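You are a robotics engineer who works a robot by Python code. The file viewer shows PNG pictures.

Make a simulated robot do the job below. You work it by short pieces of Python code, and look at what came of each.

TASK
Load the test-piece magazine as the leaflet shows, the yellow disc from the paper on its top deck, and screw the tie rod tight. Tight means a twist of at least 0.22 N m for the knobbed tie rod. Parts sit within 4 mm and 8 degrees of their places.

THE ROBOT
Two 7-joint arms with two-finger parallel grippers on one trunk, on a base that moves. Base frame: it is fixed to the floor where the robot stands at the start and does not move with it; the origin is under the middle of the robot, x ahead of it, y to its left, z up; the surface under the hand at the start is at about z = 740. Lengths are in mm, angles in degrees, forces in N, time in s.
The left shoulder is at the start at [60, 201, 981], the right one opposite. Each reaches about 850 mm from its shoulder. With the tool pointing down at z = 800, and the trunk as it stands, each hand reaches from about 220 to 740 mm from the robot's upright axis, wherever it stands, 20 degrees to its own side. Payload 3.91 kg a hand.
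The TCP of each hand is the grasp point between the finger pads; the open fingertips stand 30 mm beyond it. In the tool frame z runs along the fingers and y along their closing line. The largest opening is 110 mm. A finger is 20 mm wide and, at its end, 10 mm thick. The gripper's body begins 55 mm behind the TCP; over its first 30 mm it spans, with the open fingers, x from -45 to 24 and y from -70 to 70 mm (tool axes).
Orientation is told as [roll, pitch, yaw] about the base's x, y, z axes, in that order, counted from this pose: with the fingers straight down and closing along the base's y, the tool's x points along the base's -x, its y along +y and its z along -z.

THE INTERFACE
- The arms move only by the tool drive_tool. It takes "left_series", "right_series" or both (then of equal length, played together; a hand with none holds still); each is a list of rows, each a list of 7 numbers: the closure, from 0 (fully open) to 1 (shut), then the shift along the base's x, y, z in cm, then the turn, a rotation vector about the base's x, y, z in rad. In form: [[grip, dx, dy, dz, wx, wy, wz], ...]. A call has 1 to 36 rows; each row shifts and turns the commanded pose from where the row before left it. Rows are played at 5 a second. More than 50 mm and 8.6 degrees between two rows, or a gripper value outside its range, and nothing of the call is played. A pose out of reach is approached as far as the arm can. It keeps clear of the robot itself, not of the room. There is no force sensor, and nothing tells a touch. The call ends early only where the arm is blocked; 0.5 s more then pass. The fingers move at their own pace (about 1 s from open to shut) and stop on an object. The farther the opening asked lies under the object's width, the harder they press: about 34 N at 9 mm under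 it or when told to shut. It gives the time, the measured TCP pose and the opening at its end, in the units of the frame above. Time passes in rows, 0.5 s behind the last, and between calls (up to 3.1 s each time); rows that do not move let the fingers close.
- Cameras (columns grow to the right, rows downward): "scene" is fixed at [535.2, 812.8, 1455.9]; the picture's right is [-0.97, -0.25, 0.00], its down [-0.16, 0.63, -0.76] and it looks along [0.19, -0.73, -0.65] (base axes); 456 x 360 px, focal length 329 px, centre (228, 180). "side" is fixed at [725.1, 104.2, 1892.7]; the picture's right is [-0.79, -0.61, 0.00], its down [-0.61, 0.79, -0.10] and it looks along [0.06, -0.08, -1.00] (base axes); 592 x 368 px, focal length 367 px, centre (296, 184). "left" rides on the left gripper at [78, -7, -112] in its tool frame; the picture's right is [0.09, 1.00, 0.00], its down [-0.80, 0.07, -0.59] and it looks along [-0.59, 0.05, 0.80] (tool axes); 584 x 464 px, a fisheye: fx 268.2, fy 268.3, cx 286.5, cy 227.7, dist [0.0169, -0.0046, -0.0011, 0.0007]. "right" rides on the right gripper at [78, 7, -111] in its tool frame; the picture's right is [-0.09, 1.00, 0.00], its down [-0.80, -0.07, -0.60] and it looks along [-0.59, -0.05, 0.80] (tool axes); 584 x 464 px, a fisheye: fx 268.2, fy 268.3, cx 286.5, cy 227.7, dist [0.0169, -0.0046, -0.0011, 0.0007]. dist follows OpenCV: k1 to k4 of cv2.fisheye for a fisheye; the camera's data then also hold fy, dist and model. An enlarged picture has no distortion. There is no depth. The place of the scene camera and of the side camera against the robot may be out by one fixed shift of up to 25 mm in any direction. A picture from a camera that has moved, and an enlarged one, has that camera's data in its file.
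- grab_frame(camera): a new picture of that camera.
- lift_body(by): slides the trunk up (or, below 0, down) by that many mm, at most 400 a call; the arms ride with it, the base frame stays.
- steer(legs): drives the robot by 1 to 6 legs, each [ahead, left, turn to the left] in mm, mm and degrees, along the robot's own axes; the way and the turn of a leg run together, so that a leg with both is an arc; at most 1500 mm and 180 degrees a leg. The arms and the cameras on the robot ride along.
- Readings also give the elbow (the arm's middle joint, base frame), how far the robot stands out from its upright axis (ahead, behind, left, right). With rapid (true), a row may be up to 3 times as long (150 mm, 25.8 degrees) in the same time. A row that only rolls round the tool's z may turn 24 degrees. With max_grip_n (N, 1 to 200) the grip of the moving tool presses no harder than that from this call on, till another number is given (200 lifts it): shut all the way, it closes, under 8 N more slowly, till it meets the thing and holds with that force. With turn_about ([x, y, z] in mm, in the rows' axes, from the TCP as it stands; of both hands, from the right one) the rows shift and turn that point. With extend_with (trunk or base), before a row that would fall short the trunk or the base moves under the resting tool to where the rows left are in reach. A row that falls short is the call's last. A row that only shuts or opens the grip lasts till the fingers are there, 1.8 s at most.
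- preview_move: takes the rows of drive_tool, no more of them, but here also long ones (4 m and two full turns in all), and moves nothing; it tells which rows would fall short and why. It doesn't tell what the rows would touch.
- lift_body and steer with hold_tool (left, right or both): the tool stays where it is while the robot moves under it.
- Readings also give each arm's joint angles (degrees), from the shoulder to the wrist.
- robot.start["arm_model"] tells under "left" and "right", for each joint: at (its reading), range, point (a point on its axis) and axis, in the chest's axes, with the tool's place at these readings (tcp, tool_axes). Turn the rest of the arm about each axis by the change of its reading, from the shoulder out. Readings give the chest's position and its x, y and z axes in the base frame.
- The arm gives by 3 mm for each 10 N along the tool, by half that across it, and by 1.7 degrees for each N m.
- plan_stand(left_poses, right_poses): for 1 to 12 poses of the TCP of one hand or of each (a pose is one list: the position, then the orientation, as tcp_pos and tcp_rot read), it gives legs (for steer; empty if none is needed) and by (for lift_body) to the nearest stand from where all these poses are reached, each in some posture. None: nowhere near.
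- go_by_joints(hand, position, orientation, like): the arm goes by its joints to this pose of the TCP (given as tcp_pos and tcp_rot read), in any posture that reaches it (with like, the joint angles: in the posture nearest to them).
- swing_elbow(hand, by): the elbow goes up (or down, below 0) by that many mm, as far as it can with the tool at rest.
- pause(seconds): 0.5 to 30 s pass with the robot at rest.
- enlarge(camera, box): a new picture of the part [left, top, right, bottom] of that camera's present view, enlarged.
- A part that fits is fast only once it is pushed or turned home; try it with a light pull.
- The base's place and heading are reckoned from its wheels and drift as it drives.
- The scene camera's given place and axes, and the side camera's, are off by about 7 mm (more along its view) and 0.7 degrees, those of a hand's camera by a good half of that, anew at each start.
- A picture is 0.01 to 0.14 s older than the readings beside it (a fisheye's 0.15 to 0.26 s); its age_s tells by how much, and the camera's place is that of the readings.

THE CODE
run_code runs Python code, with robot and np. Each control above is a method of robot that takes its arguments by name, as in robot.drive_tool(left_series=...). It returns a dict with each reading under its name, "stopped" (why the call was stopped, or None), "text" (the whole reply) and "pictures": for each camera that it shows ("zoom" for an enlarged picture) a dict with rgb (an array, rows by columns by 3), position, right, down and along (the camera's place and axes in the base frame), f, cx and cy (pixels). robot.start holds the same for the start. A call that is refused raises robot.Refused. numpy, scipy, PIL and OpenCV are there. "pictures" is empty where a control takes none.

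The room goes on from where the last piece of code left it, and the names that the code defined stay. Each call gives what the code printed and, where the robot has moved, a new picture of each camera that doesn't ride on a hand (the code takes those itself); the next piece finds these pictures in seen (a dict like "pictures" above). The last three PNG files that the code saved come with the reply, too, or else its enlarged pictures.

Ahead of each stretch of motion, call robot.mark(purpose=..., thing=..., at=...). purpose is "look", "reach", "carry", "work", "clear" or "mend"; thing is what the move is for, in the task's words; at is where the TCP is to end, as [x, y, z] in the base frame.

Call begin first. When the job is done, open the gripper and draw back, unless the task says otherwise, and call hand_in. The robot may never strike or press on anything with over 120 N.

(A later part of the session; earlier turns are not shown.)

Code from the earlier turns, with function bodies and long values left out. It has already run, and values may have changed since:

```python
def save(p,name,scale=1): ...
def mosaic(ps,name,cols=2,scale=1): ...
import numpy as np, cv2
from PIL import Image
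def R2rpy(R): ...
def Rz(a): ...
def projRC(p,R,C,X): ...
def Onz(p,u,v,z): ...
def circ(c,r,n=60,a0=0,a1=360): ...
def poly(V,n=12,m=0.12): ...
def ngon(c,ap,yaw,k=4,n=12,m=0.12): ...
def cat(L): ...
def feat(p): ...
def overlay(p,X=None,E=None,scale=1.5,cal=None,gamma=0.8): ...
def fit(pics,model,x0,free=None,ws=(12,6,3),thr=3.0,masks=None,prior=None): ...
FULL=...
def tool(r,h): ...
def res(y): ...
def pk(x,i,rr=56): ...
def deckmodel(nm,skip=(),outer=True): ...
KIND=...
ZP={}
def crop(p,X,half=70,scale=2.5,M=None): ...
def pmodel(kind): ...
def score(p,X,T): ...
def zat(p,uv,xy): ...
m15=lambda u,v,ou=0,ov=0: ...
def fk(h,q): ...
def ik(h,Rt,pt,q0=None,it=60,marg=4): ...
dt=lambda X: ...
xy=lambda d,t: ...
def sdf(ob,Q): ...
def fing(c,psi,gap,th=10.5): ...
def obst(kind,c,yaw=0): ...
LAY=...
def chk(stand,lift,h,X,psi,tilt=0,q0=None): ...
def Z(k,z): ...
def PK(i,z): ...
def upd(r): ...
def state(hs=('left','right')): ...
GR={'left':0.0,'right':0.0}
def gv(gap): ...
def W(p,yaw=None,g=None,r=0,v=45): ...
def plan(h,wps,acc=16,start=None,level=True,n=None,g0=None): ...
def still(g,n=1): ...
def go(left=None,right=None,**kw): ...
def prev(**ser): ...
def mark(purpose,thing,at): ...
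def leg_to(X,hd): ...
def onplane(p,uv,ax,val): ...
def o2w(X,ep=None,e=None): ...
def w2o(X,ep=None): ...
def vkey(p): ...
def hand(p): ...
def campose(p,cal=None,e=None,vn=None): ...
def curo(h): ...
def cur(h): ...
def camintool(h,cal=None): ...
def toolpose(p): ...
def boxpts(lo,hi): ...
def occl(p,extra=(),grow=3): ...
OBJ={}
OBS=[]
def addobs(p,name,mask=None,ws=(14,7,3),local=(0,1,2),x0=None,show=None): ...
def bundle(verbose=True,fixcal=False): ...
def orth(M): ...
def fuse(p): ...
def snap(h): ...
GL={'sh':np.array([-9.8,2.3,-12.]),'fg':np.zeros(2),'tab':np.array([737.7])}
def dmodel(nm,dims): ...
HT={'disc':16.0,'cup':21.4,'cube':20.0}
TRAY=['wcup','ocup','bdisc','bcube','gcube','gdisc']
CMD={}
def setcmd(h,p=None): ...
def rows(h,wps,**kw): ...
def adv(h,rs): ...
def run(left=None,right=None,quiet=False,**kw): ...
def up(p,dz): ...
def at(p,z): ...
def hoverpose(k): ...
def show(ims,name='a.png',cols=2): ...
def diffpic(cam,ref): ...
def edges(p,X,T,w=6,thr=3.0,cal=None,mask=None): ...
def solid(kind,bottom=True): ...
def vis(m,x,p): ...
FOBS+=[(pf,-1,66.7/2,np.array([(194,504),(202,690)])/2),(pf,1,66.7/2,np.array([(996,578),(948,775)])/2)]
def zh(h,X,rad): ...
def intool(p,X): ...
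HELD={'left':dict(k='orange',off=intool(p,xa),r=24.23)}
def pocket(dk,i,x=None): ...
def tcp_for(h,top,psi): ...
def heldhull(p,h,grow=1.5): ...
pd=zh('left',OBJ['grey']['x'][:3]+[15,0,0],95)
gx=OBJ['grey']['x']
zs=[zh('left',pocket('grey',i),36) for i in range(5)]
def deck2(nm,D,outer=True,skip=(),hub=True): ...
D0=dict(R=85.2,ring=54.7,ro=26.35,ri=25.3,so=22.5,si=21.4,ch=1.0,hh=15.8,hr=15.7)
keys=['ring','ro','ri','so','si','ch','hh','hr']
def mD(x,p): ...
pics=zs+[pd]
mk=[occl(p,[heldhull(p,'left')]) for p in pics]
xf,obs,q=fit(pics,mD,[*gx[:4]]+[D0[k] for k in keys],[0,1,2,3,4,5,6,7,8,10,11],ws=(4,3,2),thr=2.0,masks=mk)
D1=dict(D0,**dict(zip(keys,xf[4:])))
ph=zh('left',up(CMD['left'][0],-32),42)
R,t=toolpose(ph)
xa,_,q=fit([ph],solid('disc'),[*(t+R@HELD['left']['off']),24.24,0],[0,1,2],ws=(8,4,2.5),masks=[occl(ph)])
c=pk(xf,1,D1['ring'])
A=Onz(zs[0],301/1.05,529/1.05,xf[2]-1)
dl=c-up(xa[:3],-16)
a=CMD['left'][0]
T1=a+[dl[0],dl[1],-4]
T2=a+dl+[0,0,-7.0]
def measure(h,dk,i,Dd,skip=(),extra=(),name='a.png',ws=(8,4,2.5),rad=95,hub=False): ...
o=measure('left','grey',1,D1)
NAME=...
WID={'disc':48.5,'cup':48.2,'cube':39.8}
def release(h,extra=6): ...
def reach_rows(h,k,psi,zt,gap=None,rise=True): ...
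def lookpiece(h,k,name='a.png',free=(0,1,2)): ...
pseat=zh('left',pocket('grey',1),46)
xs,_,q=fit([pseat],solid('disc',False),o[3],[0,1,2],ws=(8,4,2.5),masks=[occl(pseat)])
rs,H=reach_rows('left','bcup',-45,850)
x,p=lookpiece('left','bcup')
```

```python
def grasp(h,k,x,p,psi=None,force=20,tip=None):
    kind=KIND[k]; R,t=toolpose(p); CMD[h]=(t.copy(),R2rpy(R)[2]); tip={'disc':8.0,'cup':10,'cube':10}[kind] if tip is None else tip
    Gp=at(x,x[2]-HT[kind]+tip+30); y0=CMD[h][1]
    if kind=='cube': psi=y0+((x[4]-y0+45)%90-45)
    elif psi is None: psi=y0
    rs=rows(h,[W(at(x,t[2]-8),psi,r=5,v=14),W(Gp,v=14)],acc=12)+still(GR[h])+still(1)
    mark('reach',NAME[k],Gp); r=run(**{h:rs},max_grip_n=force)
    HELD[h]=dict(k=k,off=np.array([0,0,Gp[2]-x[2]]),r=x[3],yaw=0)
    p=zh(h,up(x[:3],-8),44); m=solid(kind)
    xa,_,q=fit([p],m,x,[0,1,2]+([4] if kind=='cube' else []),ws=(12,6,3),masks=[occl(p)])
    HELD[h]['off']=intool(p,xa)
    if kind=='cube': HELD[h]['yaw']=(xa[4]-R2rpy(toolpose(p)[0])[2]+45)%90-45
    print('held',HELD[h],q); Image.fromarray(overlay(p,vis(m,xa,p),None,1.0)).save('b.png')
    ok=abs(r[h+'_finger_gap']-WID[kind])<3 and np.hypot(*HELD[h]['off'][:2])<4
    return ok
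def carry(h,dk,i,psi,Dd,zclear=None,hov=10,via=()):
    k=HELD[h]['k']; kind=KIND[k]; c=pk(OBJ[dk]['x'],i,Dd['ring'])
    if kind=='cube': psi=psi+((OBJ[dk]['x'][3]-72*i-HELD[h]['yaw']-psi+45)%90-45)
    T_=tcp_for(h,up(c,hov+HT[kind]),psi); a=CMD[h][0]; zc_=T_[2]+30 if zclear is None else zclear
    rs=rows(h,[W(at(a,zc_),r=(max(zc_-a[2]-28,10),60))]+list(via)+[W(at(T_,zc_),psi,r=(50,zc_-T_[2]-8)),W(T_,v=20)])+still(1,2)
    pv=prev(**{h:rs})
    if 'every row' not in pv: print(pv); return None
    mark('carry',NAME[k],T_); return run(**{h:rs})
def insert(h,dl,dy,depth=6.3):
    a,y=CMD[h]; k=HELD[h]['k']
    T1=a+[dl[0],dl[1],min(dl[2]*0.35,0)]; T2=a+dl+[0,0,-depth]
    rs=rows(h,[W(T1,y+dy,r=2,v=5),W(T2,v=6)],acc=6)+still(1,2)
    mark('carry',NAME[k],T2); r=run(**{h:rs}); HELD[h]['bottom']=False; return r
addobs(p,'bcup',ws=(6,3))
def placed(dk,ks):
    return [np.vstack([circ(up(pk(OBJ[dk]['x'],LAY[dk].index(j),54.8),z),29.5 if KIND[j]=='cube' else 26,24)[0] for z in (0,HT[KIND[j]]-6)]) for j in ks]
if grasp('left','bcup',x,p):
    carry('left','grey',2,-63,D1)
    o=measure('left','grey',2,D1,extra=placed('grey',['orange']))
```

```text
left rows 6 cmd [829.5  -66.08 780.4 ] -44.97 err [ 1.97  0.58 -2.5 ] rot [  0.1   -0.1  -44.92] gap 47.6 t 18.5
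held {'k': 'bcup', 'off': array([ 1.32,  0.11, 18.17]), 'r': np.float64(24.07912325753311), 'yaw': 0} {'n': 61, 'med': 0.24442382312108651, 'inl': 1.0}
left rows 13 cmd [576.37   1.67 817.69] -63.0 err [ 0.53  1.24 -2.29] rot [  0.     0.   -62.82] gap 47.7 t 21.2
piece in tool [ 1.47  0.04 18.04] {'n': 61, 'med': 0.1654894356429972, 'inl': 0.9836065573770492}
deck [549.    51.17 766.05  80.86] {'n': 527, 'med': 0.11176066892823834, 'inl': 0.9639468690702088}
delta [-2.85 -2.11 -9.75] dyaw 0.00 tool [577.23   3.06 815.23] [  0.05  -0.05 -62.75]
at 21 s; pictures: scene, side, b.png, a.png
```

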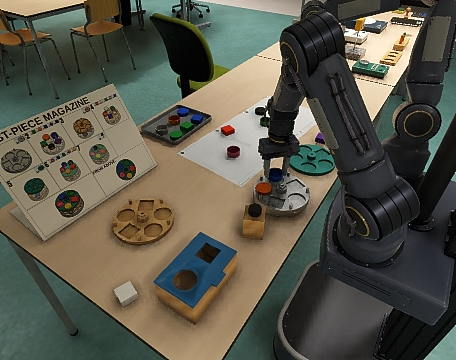

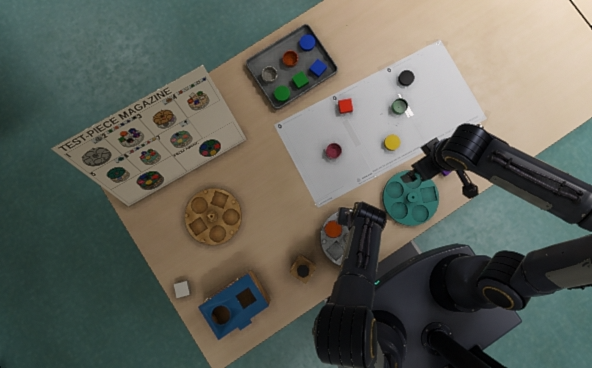

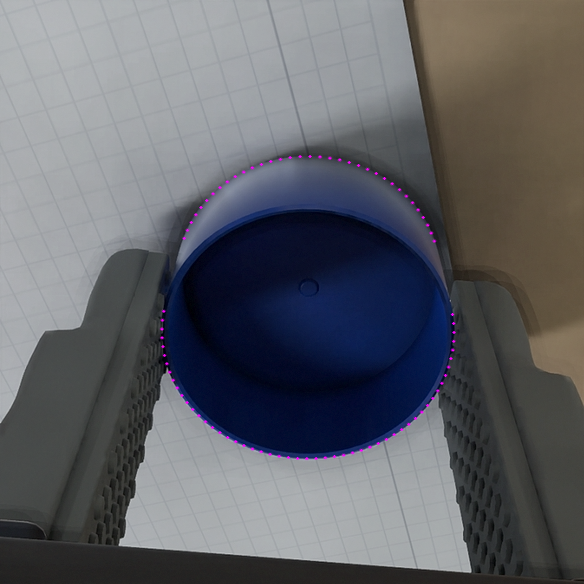

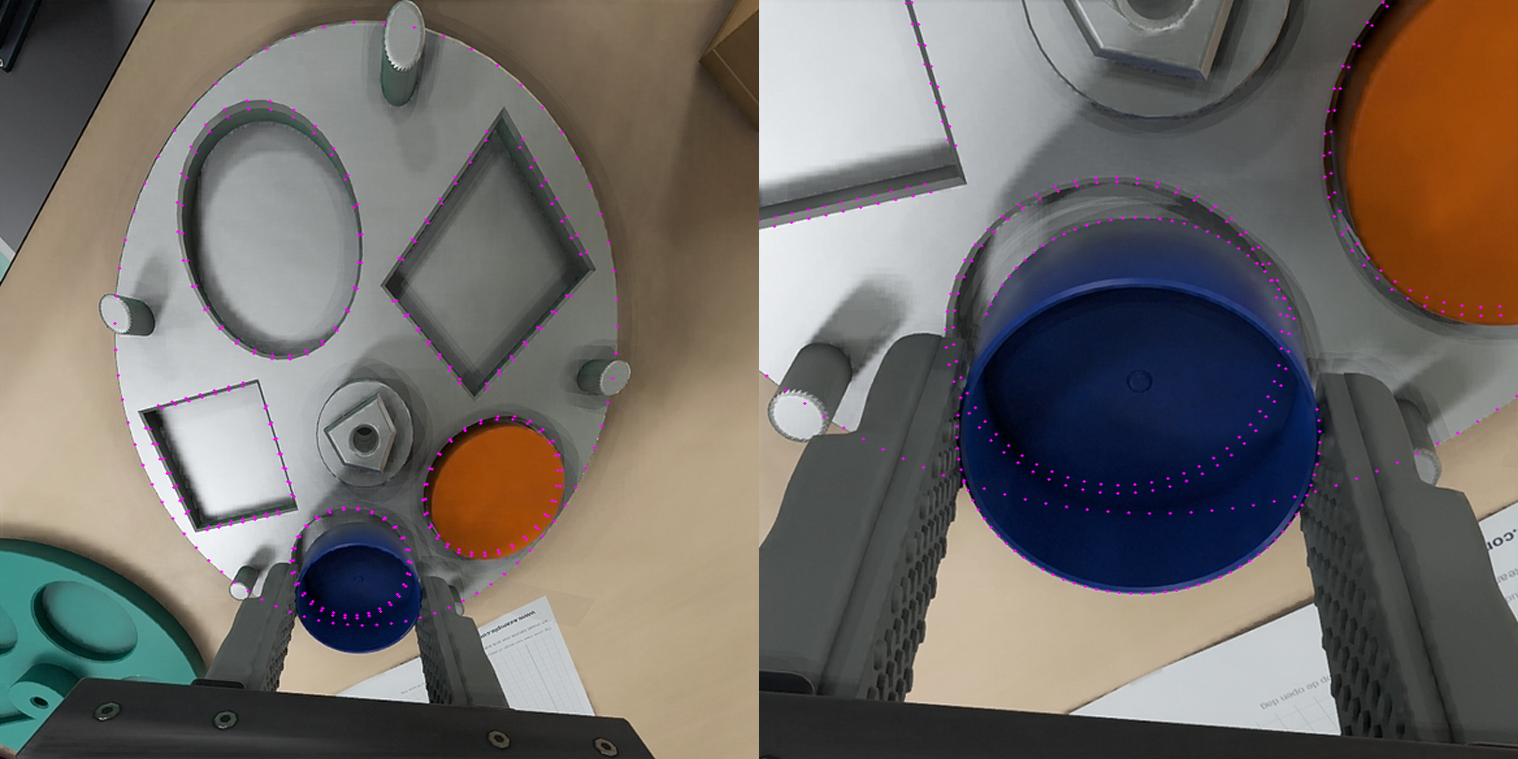

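```python
addobs(o[4],'grey',mask=occl(o[4],[heldhull(o[4],'left')]+placed('grey',['orange'])),ws=(6,3))
insert('left',o[0],o[1])
o=measure('left','grey',2,D1,extra=placed('grey',['orange']))
bundle()
for k in ['grey','teal','wood','purple','black']: print(k,OBJ[k]['x'])
```

```text
left rows 6 cmd [573.52  -0.44 801.64] -63.0 err [ 1.97  0.45 -2.44] rot [ -0.1    0.   -62.82] gap 47.7 t 22.5
piece in tool [ 2.11 -0.03 17.35] {'n': 32, 'med': 0.05844635735541913, 'inl': 1.0}
deck [550.15  51.24 766.26  80.74] {'n': 430, 'med': 0.1169586905420961, 'inl': 0.9813953488372092}
delta [ 0.23 -0.01  5.23] dyaw 0.00 tool [575.58   0.46 799.78] [ -0.03  -0.05 -62.8 ]
scene [ 0.56  0.25  0.04  5.03 13.83  0.97] +- [0.02 0.07 0.06 1.53 0.79 1.45]
side [-0.18  0.07  0.27  9.23  9.55 14.35] +- [0.06 0.05 0.09 1.33 1.47 1.42]
left [ 0.38 -0.12 -0.64  1.28  0.38 -0.42] +- [0.07 0.08 0.07 0.25 0.24 0.7 ]
right [ 0.16 -0.16  0.46 -2.46  0.14 11.23] +- [0.1  0.09 0.08 0.29 0.31 0.62]
sh [ -8.71   2.82 -11.36] +- [3.68 4.19 5.42]
fg [-0.35  0.49] +- [0.08 0.2 ]
tab [740.07] +- [0.78]
('ep', 1) [ 0.61  0.96 -0.04] +- [0.78 0.85 0.09]
cost 1189.2196612081862 [(58.9, ('left', 0, 'teal')), (56.6, ('scene', None, 'teal')), (52.7, ('side', None, 'teal')), (47.2, ('right', 1, 'grey')), (45.1, ('left', 1, 'teal')), (42.7, ('right', 1, 'teal'))]
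view noise rms [0.06 0.07 0.03 1.05 0.49 0.62] 10
grey [551.32  51.97 767.64  80.82   1.  ]
teal [ 471.05 -163.08  752.95   83.24    1.  ]
wood [918.73 251.36 752.51  -0.52   1.  ]
purple [ 438.82 -306.34  760.04   19.95   74.92]
black [ 704.51 -464.15  755.9    24.22    0.  ]
at 23 s; pictures: scene, side, a.png
```

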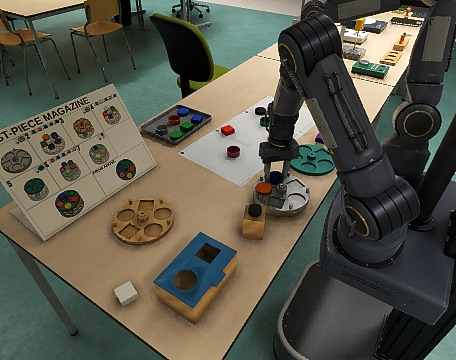

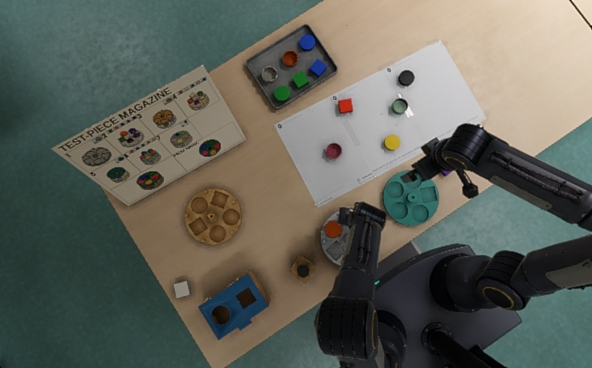

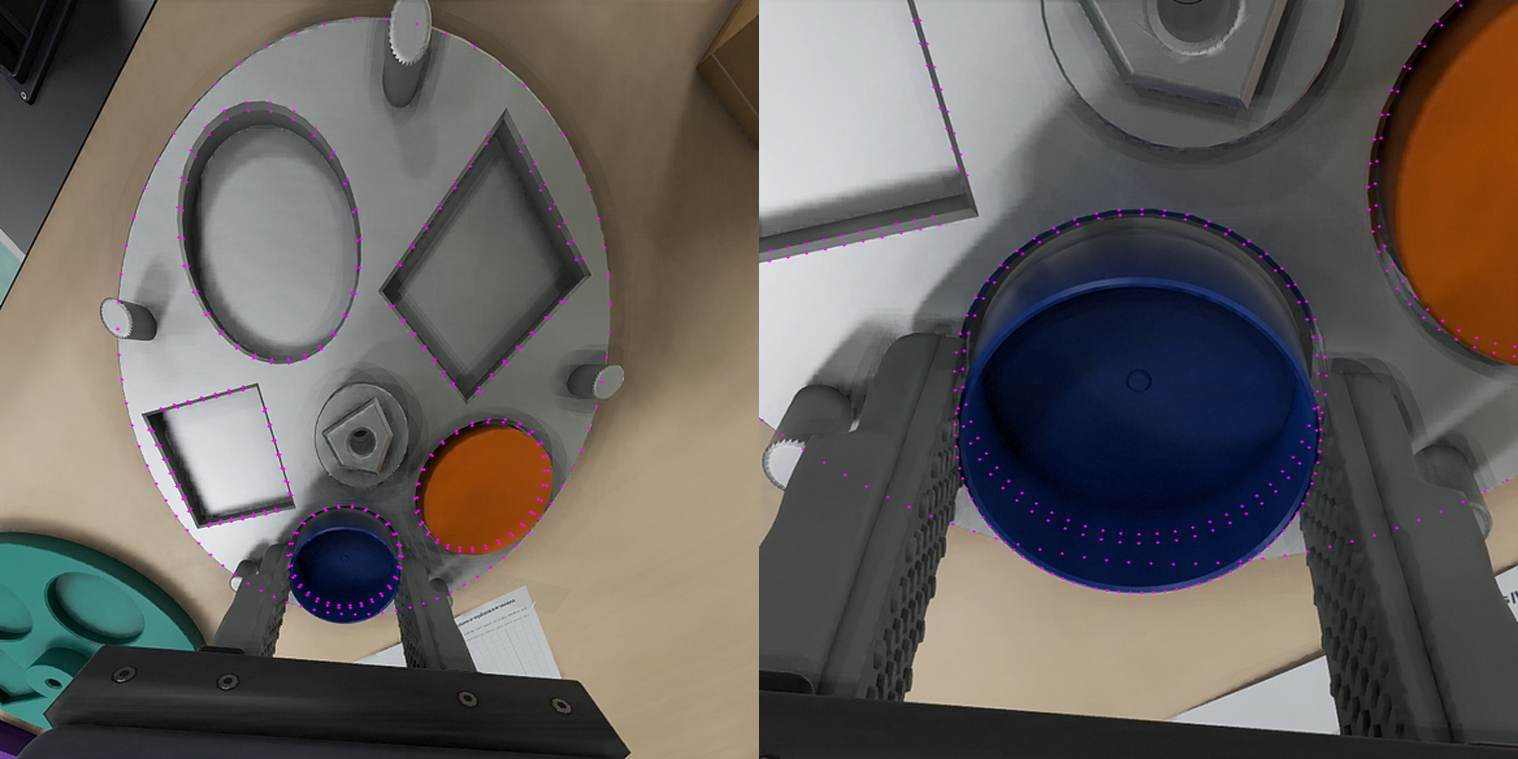

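```python
release('left')
setcmd('left'); setcmd('right')
wx=OBJ['wood']['x']; HW=up(wx[:3],21.5+18+30); a=CMD['left'][0]
rl=rows('left',[W(at(a,865),r=(35,60)),W(at(HW,865),-40,gv(48),r=(70,30)),W(HW,v=25)])+still(gv(48),2)
rr,H=reach_rows('right','purple',-15,850,rise=False)
n=max(len(rl),len(rr)); rr=still(0,n-len(rr))+rr; rl=rl+still(gv(48),n-len(rl))
print(prev(left=rl,right=rr))
mark('reach','purple block',H); r=run(left=rl,right=rr)
x,p=lookpiece('right','purple')
pf=zh('right',up(CMD['right'][0],-30),42); save(pf,'b.png',2)
pw1=zh('left',wx[:3],98); ims=[]; print(addobs(pw1,'wood',show=ims)); mosaic(ims,'c.png',1,1.5)
```

```text
left rows 1 cmd [573.52  -0.44 801.64] -63.0 err [ 3.3   0.64 -0.64] rot [ -0.1    0.   -62.84] gap 54.6 t 23.4
every row is in reach
left rows 17 cmd [918.73 251.36 822.01] -40.0 err [ 0.57  0.87 -2.41] rot [  0.1    0.   -40.44] gap 48.7 t 27.6
right rows 17 cmd [ 438.82 -306.34  808.04] -15.0 err [-0.83 -0.16  1.56] rot [ -0.2    0.2  -14.84] gap 55.7 t 27.6
purple seen [ 438.36 -306.6   759.83   19.95   74.51] was [ 438.82 -306.34  760.04   19.95   74.92] {'n': 49, 'med': 0.23137512209976635, 'inl': 1.0} in tool [-0.47  0.51 49.19]
(array([919.31, 252.79, 752.44,  -0.54,   1.  ]), {'n': 254, 'med': 0.18434686411340473, 'inl': 0.9881889763779528}, 250)
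at 28 s; pictures: scene, side, a.png, b.png, c.png
```

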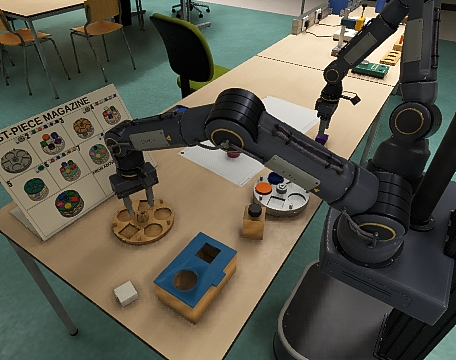

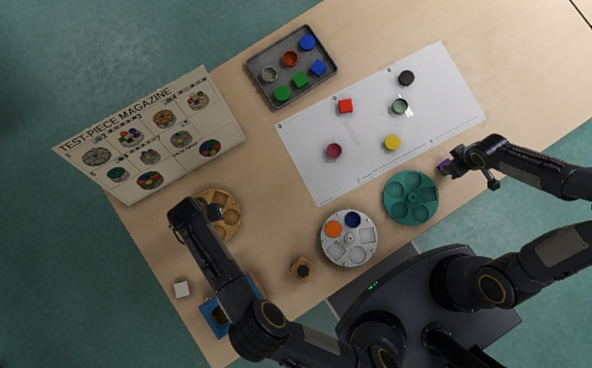

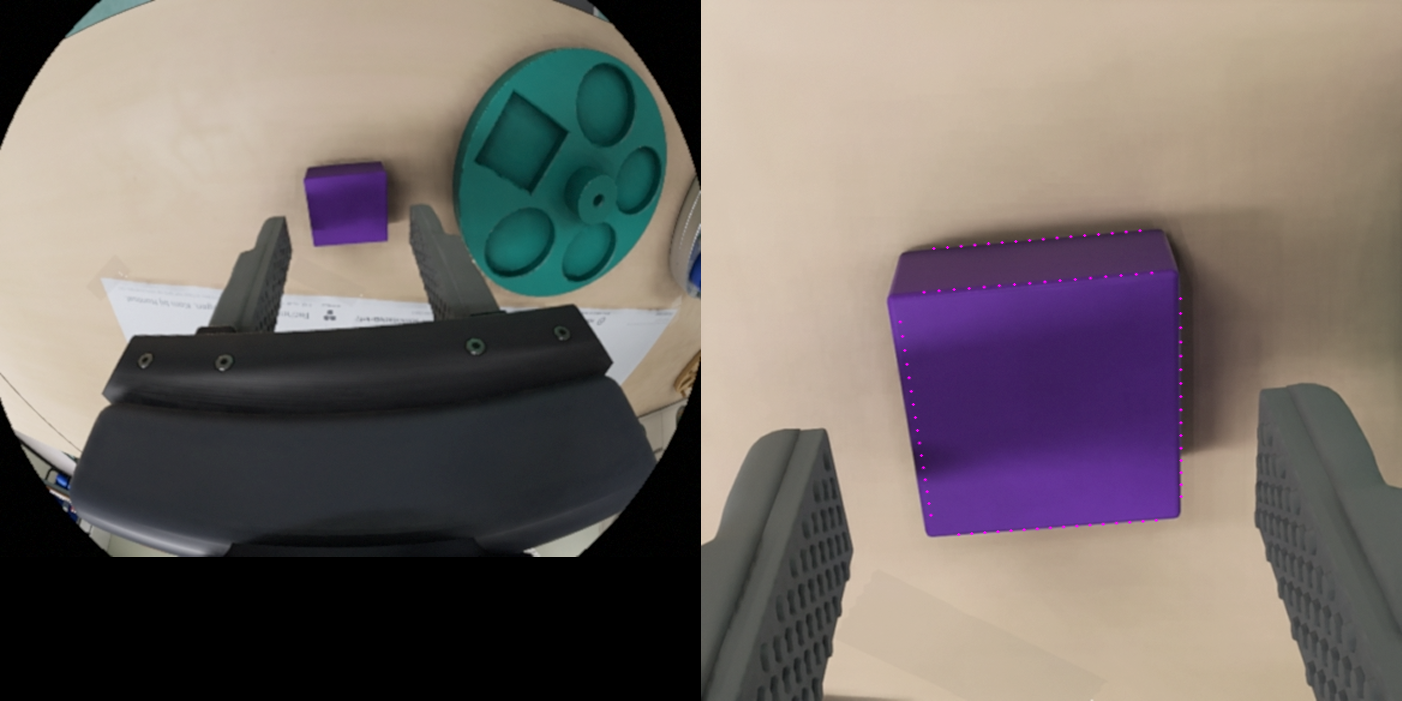

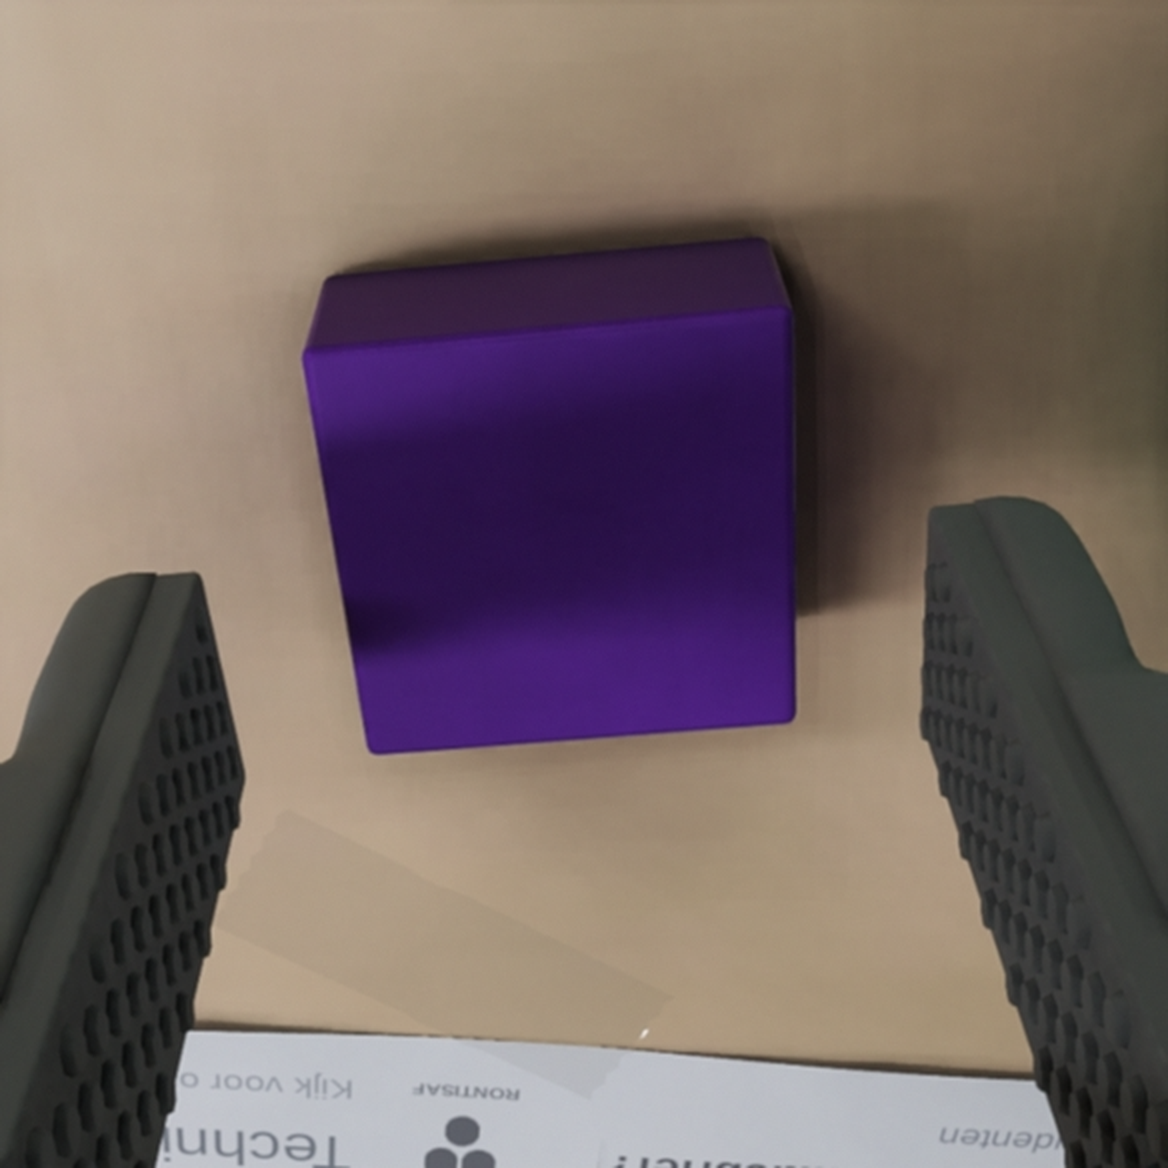

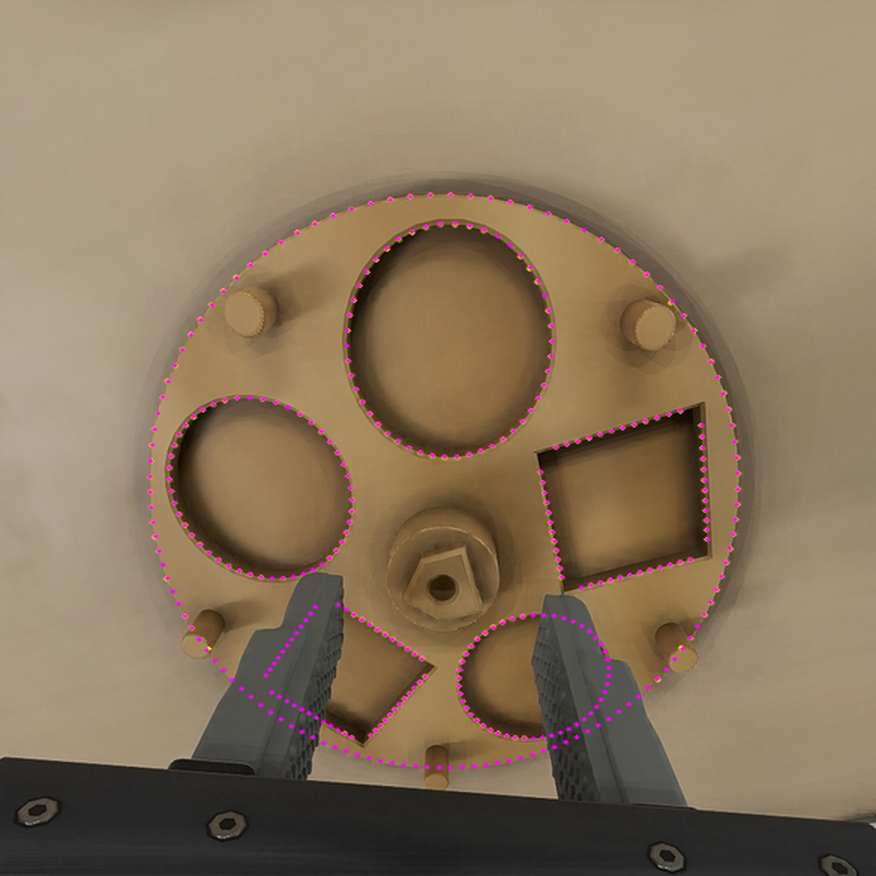

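```python
Rc,Cc=camintool('right'); fg=GL['fg']; gp=55.7/2
for sg,uv in((-1,[(199,573),(245,779)]),(1,[(930,508),(920,735)])):
    pr2=projRC(pf,Rc,Cc,np.array([[10+fg[0],sg*(gp+fg[1]),29.7],[-10-fg[0],sg*(gp+fg[1]),29.7]])); uv=np.array(uv)/2; print((pr2-uv).ravel()*160/pf['f'])
    if sg==1: uv[1]=pr2[1]+(uv[0]-pr2[0])
    FOBS.append((pf,sg,gp,uv))
def mc(x,p):
    HT['cube']=x[5]; return solid('cube')(x,p)
xx,_,q=fit([p],mc,[*x,20],[0,1,2,4,5],ws=(10,6,3),masks=[occl(p)]); print(xx,q,intool(p,xx))
xx2,_,q=fit([p],mc,[*x,20],[0,1,3,4,5],ws=(10,6,3),masks=[occl(p)]); print(xx2,q,intool(p,xx2))
HT['cube']=20.0
ims=[overlay(p,vis(solid('cube'),xx[:5],p),None,1)]
pt1=zh('right',OBJ['teal']['x'][:3],95); print(addobs(pt1,'teal',show=ims)); print(addobs(p,'purple',x0=xx[:5],ws=(6,3)))
bundle(); mosaic(ims,'a.png',2,1.4)
for k in ['grey','teal','wood','purple','black']: print(k,OBJ[k]['x'])
```

```text
[ 0.1  -0.2   0.14 -0.15]
[-0.37 -0.21 -0.07 -1.2 ]
[ 439.   -306.69  758.74   19.95   74.74   21.13] {'n': 58, 'med': 0.1306625930964705, 'inl': 0.9827586206896551} [-1.12  0.59 50.27]
[ 438.51 -306.54  759.83   19.81   74.74   20.99] {'n': 58, 'med': 0.1306634977461631, 'inl': 0.9827586206896551} [-0.61  0.61 49.19]
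(array([ 470.28, -163.62,  753.2 ,   83.18,    1.  ]), {'n': 263, 'med': 0.4050256374466961, 'inl': 0.9239543726235742}, 225)
(array([ 438.37, -306.61,  759.8 ,   19.95,   74.49]), {'n': 60, 'med': 0.23719739127411743, 'inl': 0.8833333333333333}, 49)
scene [ 0.56  0.23  0.03  4.77 13.93 -0.62] +- [0.02 0.06 0.05 1.35 0.71 1.12]
side [-0.18  0.05  0.25  9.05  9.44 12.68] +- [0.06 0.05 0.08 1.24 1.43 1.08]
left [ 0.36 -0.13 -0.65  1.31  0.37 -0.81] +- [0.07 0.07 0.06 0.23 0.23 0.59]
right [ 0.11 -0.14  0.46 -2.56 -0.04 10.99] +- [0.09 0.07 0.06 0.22 0.25 0.57]
sh [ -8.6    3.18 -10.81] +- [3.64 4.18 5.41]
fg [-0.34  0.62] +- [0.07 0.16]
tab [740.05] +- [0.61]
('ep', 1) [ 1.07  0.85 -0.04] +- [0.69 0.72 0.07]
cost 1252.5812965720713 [(59.4, ('left', 0, 'teal')), (57.3, ('scene', None, 'teal')), (51.9, ('side', None, 'teal')), (47.4, ('right', 1, 'grey')), (45.0, ('left', 1, 'teal')), (42.1, ('scene', None, 'wcup'))]
view noise rms [0.06 0.06 0.03 0.95 0.49 0.6 ] 12
grey [551.53  52.06 767.61  80.84   1.  ]
teal [ 471.2  -163.33  752.88   83.24    1.  ]
wood [919.45 251.89 752.49  -0.5    1.  ]
purple [ 439.01 -306.71  760.1    19.96   74.77]
black [ 705.1  -464.76  755.9    24.26    0.  ]
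at 28 s; pictures: a.png
```

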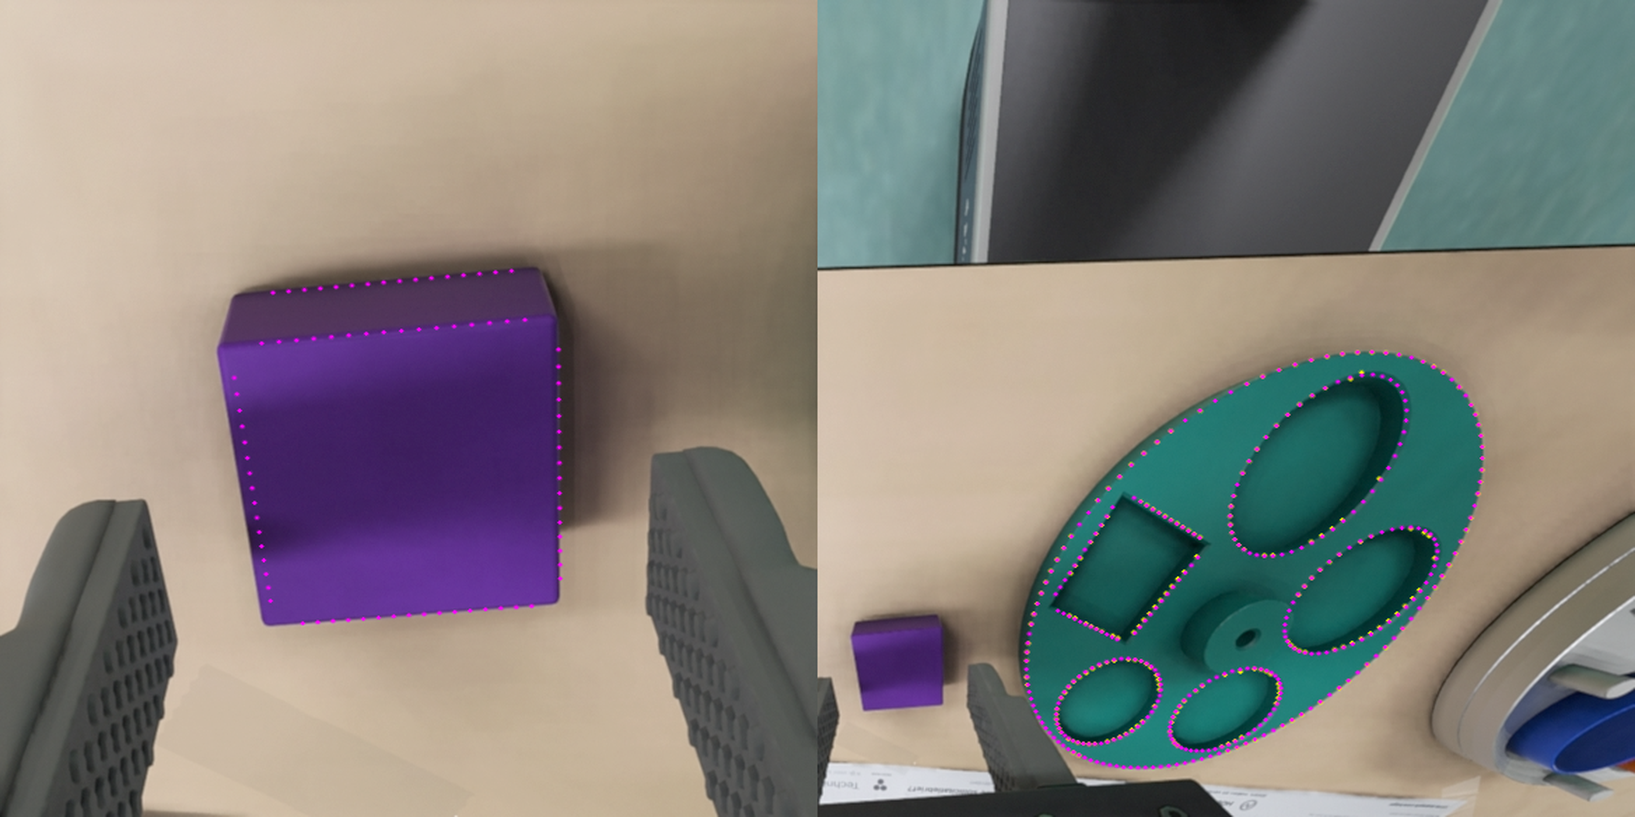

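```python
_solid0=solid
def solid(kind,bottom=True):
    if kind!='cube': return _solid0(kind,bottom)
    def m(x,p):
        C=np.array(p['position']); f_=0.8; Hh=HT['cube']
        Xt,Tt=ngon(x[:3]-[0,0,f_],x[3]-f_,x[4],4,16,0.08); Xb,Tb=ngon(x[:3]-[0,0,Hh-f_],x[3]-f_,x[4],4,16,0.08)
        nrm=np.stack([Tb[:,1],-Tb[:,0],0*Tb[:,0]],-1); f=((C-Xb)*nrm).sum(1)-f_
        def sil(X,T):
            s=np.cross(T,C-X); s/=np.linalg.norm(s,axis=1)[:,None]; return X+f_*s*np.sign((s*nrm).sum(1))[:,None]
        Xs=sil(Xt,Tt); Xb=sil(Xb,Tb); Tt=Tt.copy();Tb=Tb.copy()
        near=f>0
        Xs[near]=Xt[near]+f_*0.707*(nrm[near]+[0,0,1])
        Tt[near&(bottom|(f<18))]=np.nan; Tb[(~near)|(not bottom)]=np.nan
        return np.vstack([Xs,Xb]),np.vstack([Tt,Tb])
    return m
x0=OBJ['purple']['x'].copy(); x0[3]=20.5
xx,_,q=fit([p],solid('cube'),x0,[0,1,3,4],ws=(12,6,3),masks=[occl(p)]); print(xx,q,intool(p,xx))
xs_,_,q=fit(ZP['purple']+[p],solid('cube'),xx,[0,1,2,3,4],ws=(3,2),masks=[None,None,occl(p)]); print(xs_,q)
ims=[overlay(p,vis(solid('cube'),xx,p),None,1.2)]+[overlay(p_,vis(solid('cube'),xs_,p_),None,1.5) for p_ in ZP['purple']]
mosaic(ims,'a.png',2)
```

```text
[ 438.51 -307.21  760.1    20.64   74.58] {'n': 47, 'med': 0.21579905405613517, 'inl': 0.9148936170212766} [ 0.1  -0.23 48.89]
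[ 438.62 -307.19  759.66   20.75   74.6 ] {'n': 120, 'med': 0.315086801598289, 'inl': 0.9333333333333333}
at 28 s; pictures: a.png
```

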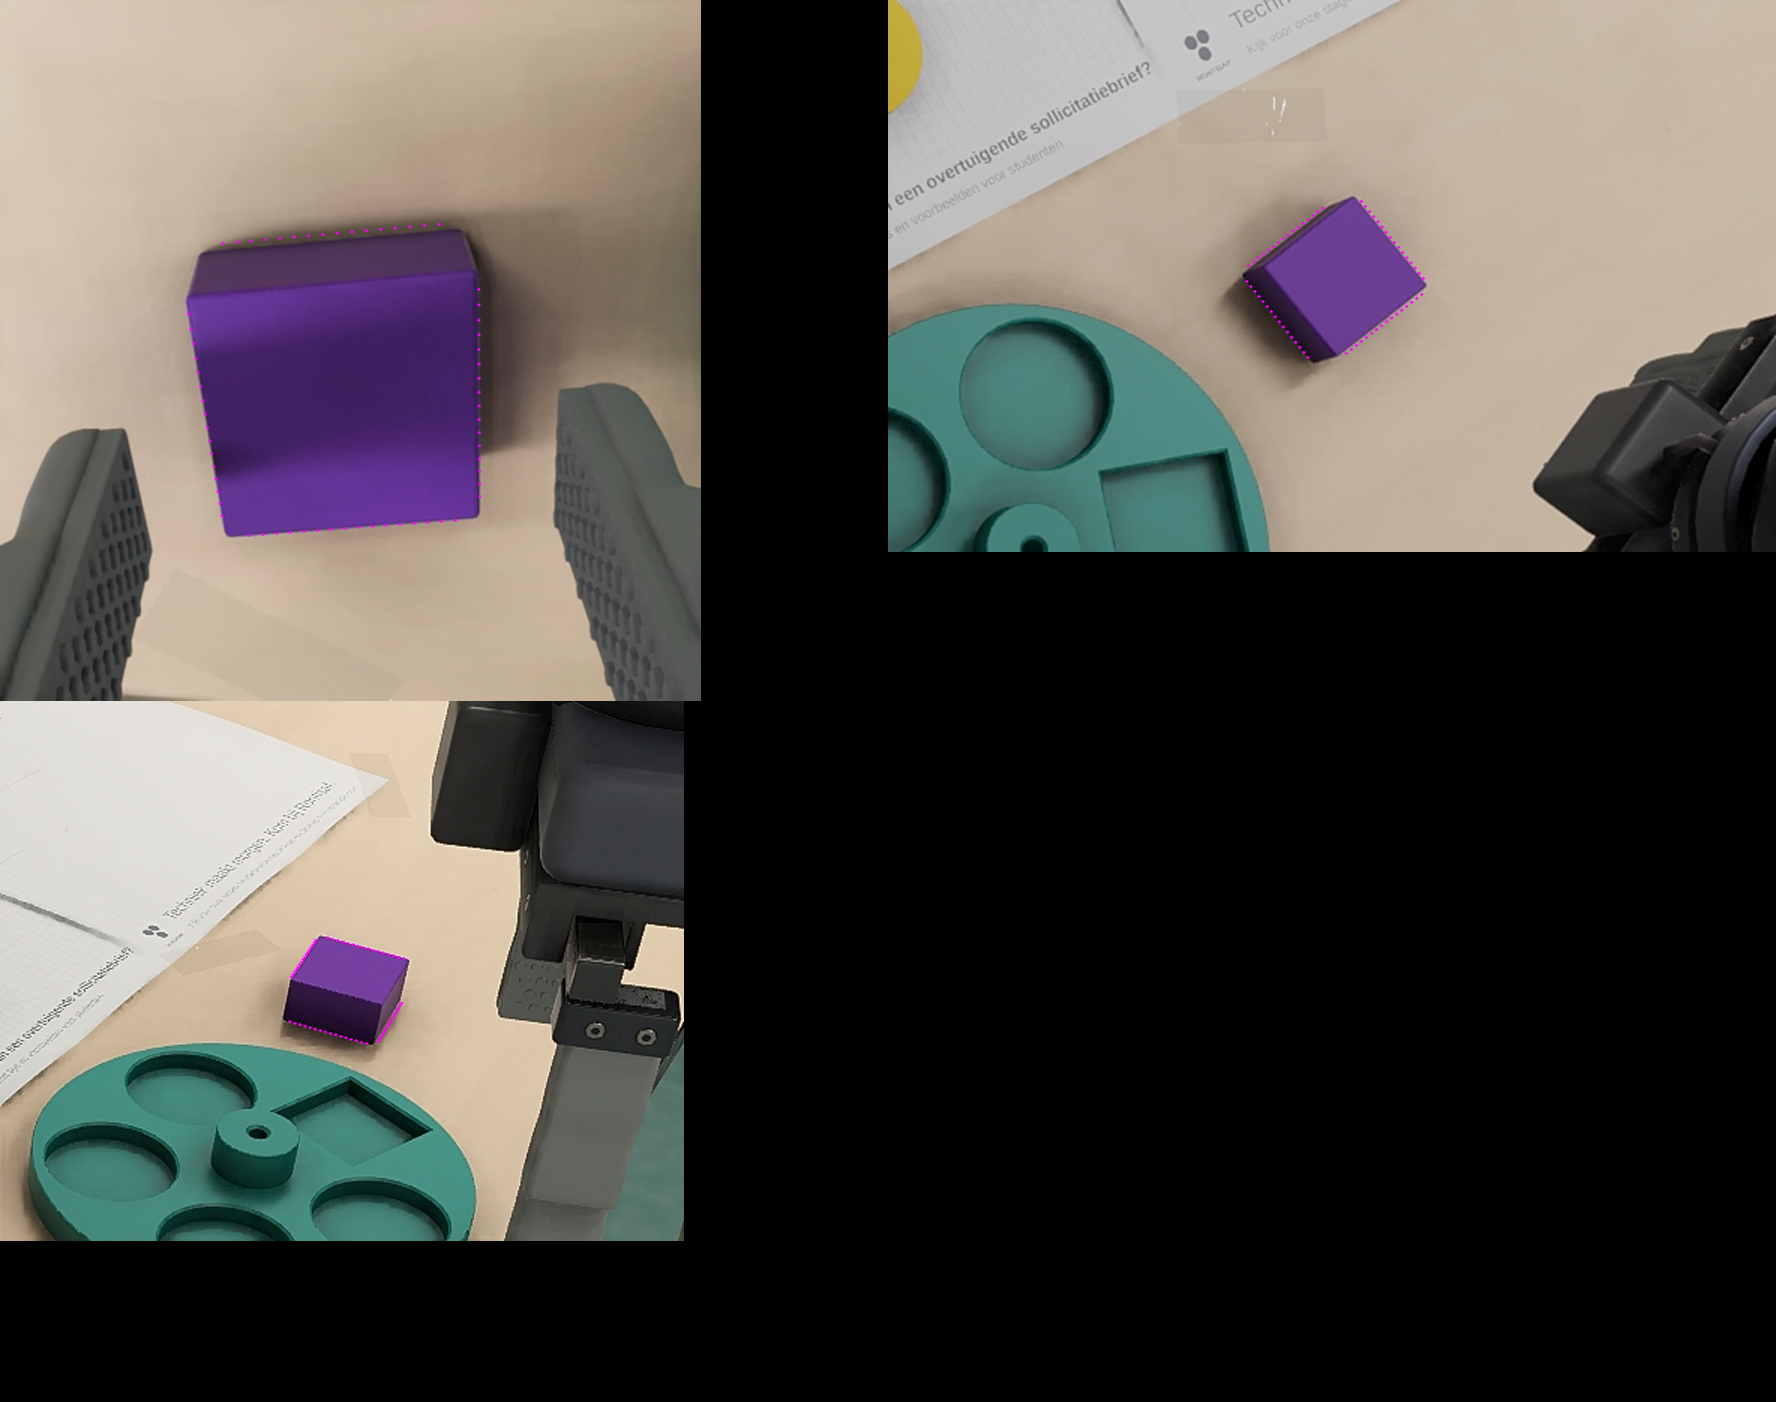

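```python
def rect(c,a,b,yaw,n=16,m=0.08):
    V=np.array([[a,b,0],[-a,b,0],[-a,-b,0],[a,-b,0]])@Rz(yaw).T+np.array(c); return poly(V,n,m)
def box(bottom=True,f_=0.8):
    def m(x,p):  # x,y,z,a,yaw,b,H
        C=np.array(p['position']); Hh=x[6]
        Xt,Tt=rect(x[:3]-[0,0,f_],x[3]-f_,x[5]-f_,x[4]); Xb,Tb=rect(x[:3]-[0,0,Hh-f_],x[3]-f_,x[5]-f_,x[4])
        nrm=np.stack([Tb[:,1],-Tb[:,0],0*Tb[:,0]],-1); f=((C-Xb)*nrm).sum(1)-f_
        def sil(X,T):
            s=np.cross(T,C-X); s/=np.linalg.norm(s,axis=1)[:,None]; return X+f_*s*np.sign((s*nrm).sum(1))[:,None]
        Xs=sil(Xt,Tt); Xb=sil(Xb,Tb); Tt=Tt.copy();Tb=Tb.copy(); near=f>0
        Xs[near]=Xt[near]+f_*0.707*(nrm[near]+[0,0,1])
        Tt[near&(f<18)]=np.nan; Tb[(~near)|(not bottom)]=np.nan
        return np.vstack([Xs,Xb]),np.vstack([Tt,Tb])
    return m
xb,_,q=fit(ZP['purple']+[p],box(),[*xx[:3],20.6,xx[4],20.0,20],ws=(5,3,2),masks=[None,None,occl(p)]); print(xb,q)
xb1,_,q=fit([p],box(),xb,[0,1,3,4,5,6],ws=(5,3,2),masks=[occl(p)]); print(xb1,q)
ims=[overlay(p,vis(box(),xb1,p),None,1.2)]
for k in ['red','white','bcube','gcube']:
    x_=OBJ[k]['x']; xk,_,q=fit(ZP[k],box(),[*x_[:3],20.3,x_[4],20.3,20],ws=(4,3,2)); print(k,xk,q)
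    ims.append(np.vstack([crop(p_,xk[:3],70,2.5,vis(box(),xk,p_)) for p_ in ZP[k]]))
for i in (0,3):
    def mp(x,p_): return cat([rect(x[:3],x[3],x[5],x[4]),rect(x[:3]-[0,0,1],x[3]-1,x[5]-1,x[4])])
    gx=OBJ['grey']['x']; xk,_,q=fit([zs[i]],mp,[*pk(gx,i,54.8),22.7,gx[3]-72*i,22.7],[0,1,3,4,5],ws=(4,3,2),thr=2); print('pocket',i,xk,q)
Image.fromarray(np.hstack([i[:700] for i in ims])).save('a.png')
```

```text
[ 438.95 -307.24  760.35   20.67   74.86   19.97   20.82] {'n': 216, 'med': 0.16523238159867454, 'inl': 0.9814814814814815}
[ 438.94 -307.29  760.35   20.66   74.72   20.02   20.65] {'n': 69, 'med': 0.06670880796972313, 'inl': 1.0}
red [ 803.93 -272.74  760.37   20.32   47.64   19.89   20.45] {'n': 174, 'med': 0.10568896955359358, 'inl': 1.0}
white [856.86 477.72 760.21  19.92  51.86  20.64  20.  ] {'n': 167, 'med': 0.13777986369556547, 'inl': 1.0}
bcube [ 946.73 -317.47  764.06   19.85   -2.74   20.47   20.73] {'n': 165, 'med': 0.0986548340216225, 'inl': 1.0}
gcube [ 967.95 -252.22  763.77   19.63   69.98   20.43   20.8 ] {'n': 167, 'med': 0.1041074773894484, 'inl': 1.0}
pocket 0 [560.19 106.08 767.61  22.76  80.79  22.76] {'n': 127, 'med': 0.03850794842934603, 'inl': 1.0}
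pocket 3 [ 512.43   13.17  767.61   22.76 -135.22   22.75] {'n': 96, 'med': 0.04920950008772226, 'inl': 1.0}
at 28 s; pictures: none, as the robot has not moved
```

```python
HT['cube']=20.6; WID['cube']=40.5
def solid(kind,bottom=True): return box(bottom) if kind=='cube' else _solid0(kind,bottom)
OBS[:]=[o_ for o_ in OBS if KIND.get(o_[1])!='cube']
for k in KIND:
    if KIND[k]=='cube':
        x_=OBJ[k]['x']; xk,_,q=fit(ZP[k],box(),[*x_[:3],20.3,x_[4],20.3,20.6],[0,1,2,3,4,5],ws=(4,3,2))
        xk[3],xk[5]=(20.62,19.98) if xk[3]>xk[5] else (19.98,20.62)
        OBJ[k].update(x=xk,model=box(),free=[0,1,2,4],h=20.6+(3 if k in TRAY else 0))
        for p_ in ZP[k]: addobs(p_,k,ws=(3,2),local=(0,1))
addobs(p,'purple',ws=(8,4,2.5)); bundle(False)
def grasp(h,k,x,p,psi=None,force=20,tip=None):
    kind=KIND[k]; R,t=toolpose(p); CMD[h]=(t.copy(),R2rpy(R)[2]); tip={'disc':8.0,'cup':10,'cube':10}[kind] if tip is None else tip
    Gp=at(x,x[2]-HT[kind]+tip+30); y0=CMD[h][1]
    if kind=='cube': psi=y0+((x[4]-y0+45)%90-45)
    elif psi is None: psi=y0
    rs=rows(h,[W(at(x,t[2]-8),psi,r=5,v=14),W(Gp,v=14)],acc=12)+still(GR[h])+still(1)
    mark('reach',NAME[k],Gp); r=run(**{h:rs},max_grip_n=force)
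    HELD[h]=dict(k=k,off=np.array([0,0,Gp[2]-x[2]]),r=x[3],yaw=0,rest=list(x[5:]))
    p=zh(h,up(x[:3],-8),44); m=solid(kind)
    xa,_,q=fit([p],m,x,[0,1]+([4] if kind=='cube' else []),ws=(20,10,5),masks=[occl(p,grow=1)])
    xa,_,q=fit([p],m,xa,[0,1,2]+([4] if kind=='cube' else []),ws=(5,3),masks=[occl(p,grow=1)],prior=[9,9,1.5,1,9,1,1][:len(xa)])
    HELD[h]['off']=intool(p,xa)
    if kind=='cube': HELD[h]['yaw']=xa[4]-R2rpy(toolpose(p)[0])[2]
    print('held',HELD[h],q); Image.fromarray(overlay(p,vis(m,xa,p),None,1.0)).save('b.png')
    return abs(r[h+'_finger_gap']-WID[kind])<3 and np.hypot(*HELD[h]['off'][:2])<4
def measure(h,dk,i,Dd,skip=(),extra=(),name='a.png',ws=(12,6,3),rad=95,hub=False):
    H_=HELD[h]; kind=KIND[H_['k']]; x0=OBJ[dk]['x'][:4]
    R,t=toolpose(snap(h)); c=t+R@H_['off']
    ph=zh(h,up(c,-8),46); pd=zh(h,x0[:3],rad); m2=deck2(dk,Dd,skip=skip,hub=hub)
    x0p=[*c,H_['r'],R2rpy(R)[2]+H_.get('yaw',0)]+H_.get('rest',[]); bt=H_.get('bottom',True); ms=solid(kind,bottom=bt)
    xa,_,qa=fit([ph],ms,x0p,[0,1]+([2] if bt else [])+([4] if kind=='cube' else []),ws=(12,6,3),masks=[occl(ph,grow=1)],prior=[9,9,1.5,1,9,1,1][:len(x0p)])
    H_['now']=intool(ph,xa)
    mk=[occl(p,[heldhull(p,h)]+list(extra)) for p in(pd,ph)]
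    xd,_,qd=fit([pd],deck2(dk,dict(Dd,ri=Dd['ri']+.5,ro=Dd['ri']+.5,si=Dd['si']+.5,so=Dd['si']+.5,ch=0),skip=skip,hub=False),x0,ws=ws,masks=mk[:1])
    xd,ob,qd=fit([pd,ph],m2,xd,ws=(3,2),thr=2.0,masks=mk)
    pc=pk(xd,i,Dd['ring']); dl=pc-up(xa[:3],-HT[kind]); dy=((xd[3]-72*i-xa[4])+45)%90-45 if kind=='cube' else 0
    print('piece in tool',H_['now'],qa);print('deck',xd,qd); print('delta',dl,'dyaw %.2f'%dy,'tool',t,R2rpy(R))
    mosaic([overlay(pd,m2(xd,pd)[0][::2],None,1.3),overlay(ph,np.vstack([vis(ms,xa,ph),m2(xd,ph)[0]]),None,1.3)],name,2)
    return dl,dy,xd,xa,pd
x,p=lookpiece('right','purple',name='c.png')
if grasp('right','purple',x,p):
    carry('right','grey',3,-45,D1)
    o=measure('right','grey',3,D1,extra=placed('grey',['orange','bcup']))
```

```text
purple seen [ 439.19 -307.57  760.06   20.62   74.72   19.98   20.6 ] was [ 439.19 -307.57  759.9    20.62   74.88   19.98   20.6 ] {'n': 72, 'med': 0.12638387893838013, 'inl': 1.0} in tool [-0.18 -0.18 48.24]
right rows 6 cmd [ 439.19 -307.57  779.46] -15.28 err [0.99 1.58 0.14] rot [  0.1    0.1  -15.23] gap 40.4 t 30.2
numpy/_core/fromnumeric.py:3860: RuntimeWarning: Mean of empty slice.
  return _methods._mean(a, axis=axis, dtype=dtype,
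numpy/_core/_methods.py:144: RuntimeWarning: invalid value encountered in scalar divide
  ret = ret.dtype.type(ret / rcount)
held {'k': 'purple', 'off': array([ -0.14, 801.46,  20.53]), 'r': np.float64(20.62), 'yaw': np.float64(90.28321093000395), 'rest': [np.float64(19.98), np.float64(20.6)]} {'n': 4, 'med': 0.0, 'inl': 1.0}
at 30 s; pictures: scene, side, c.png, b.png
```

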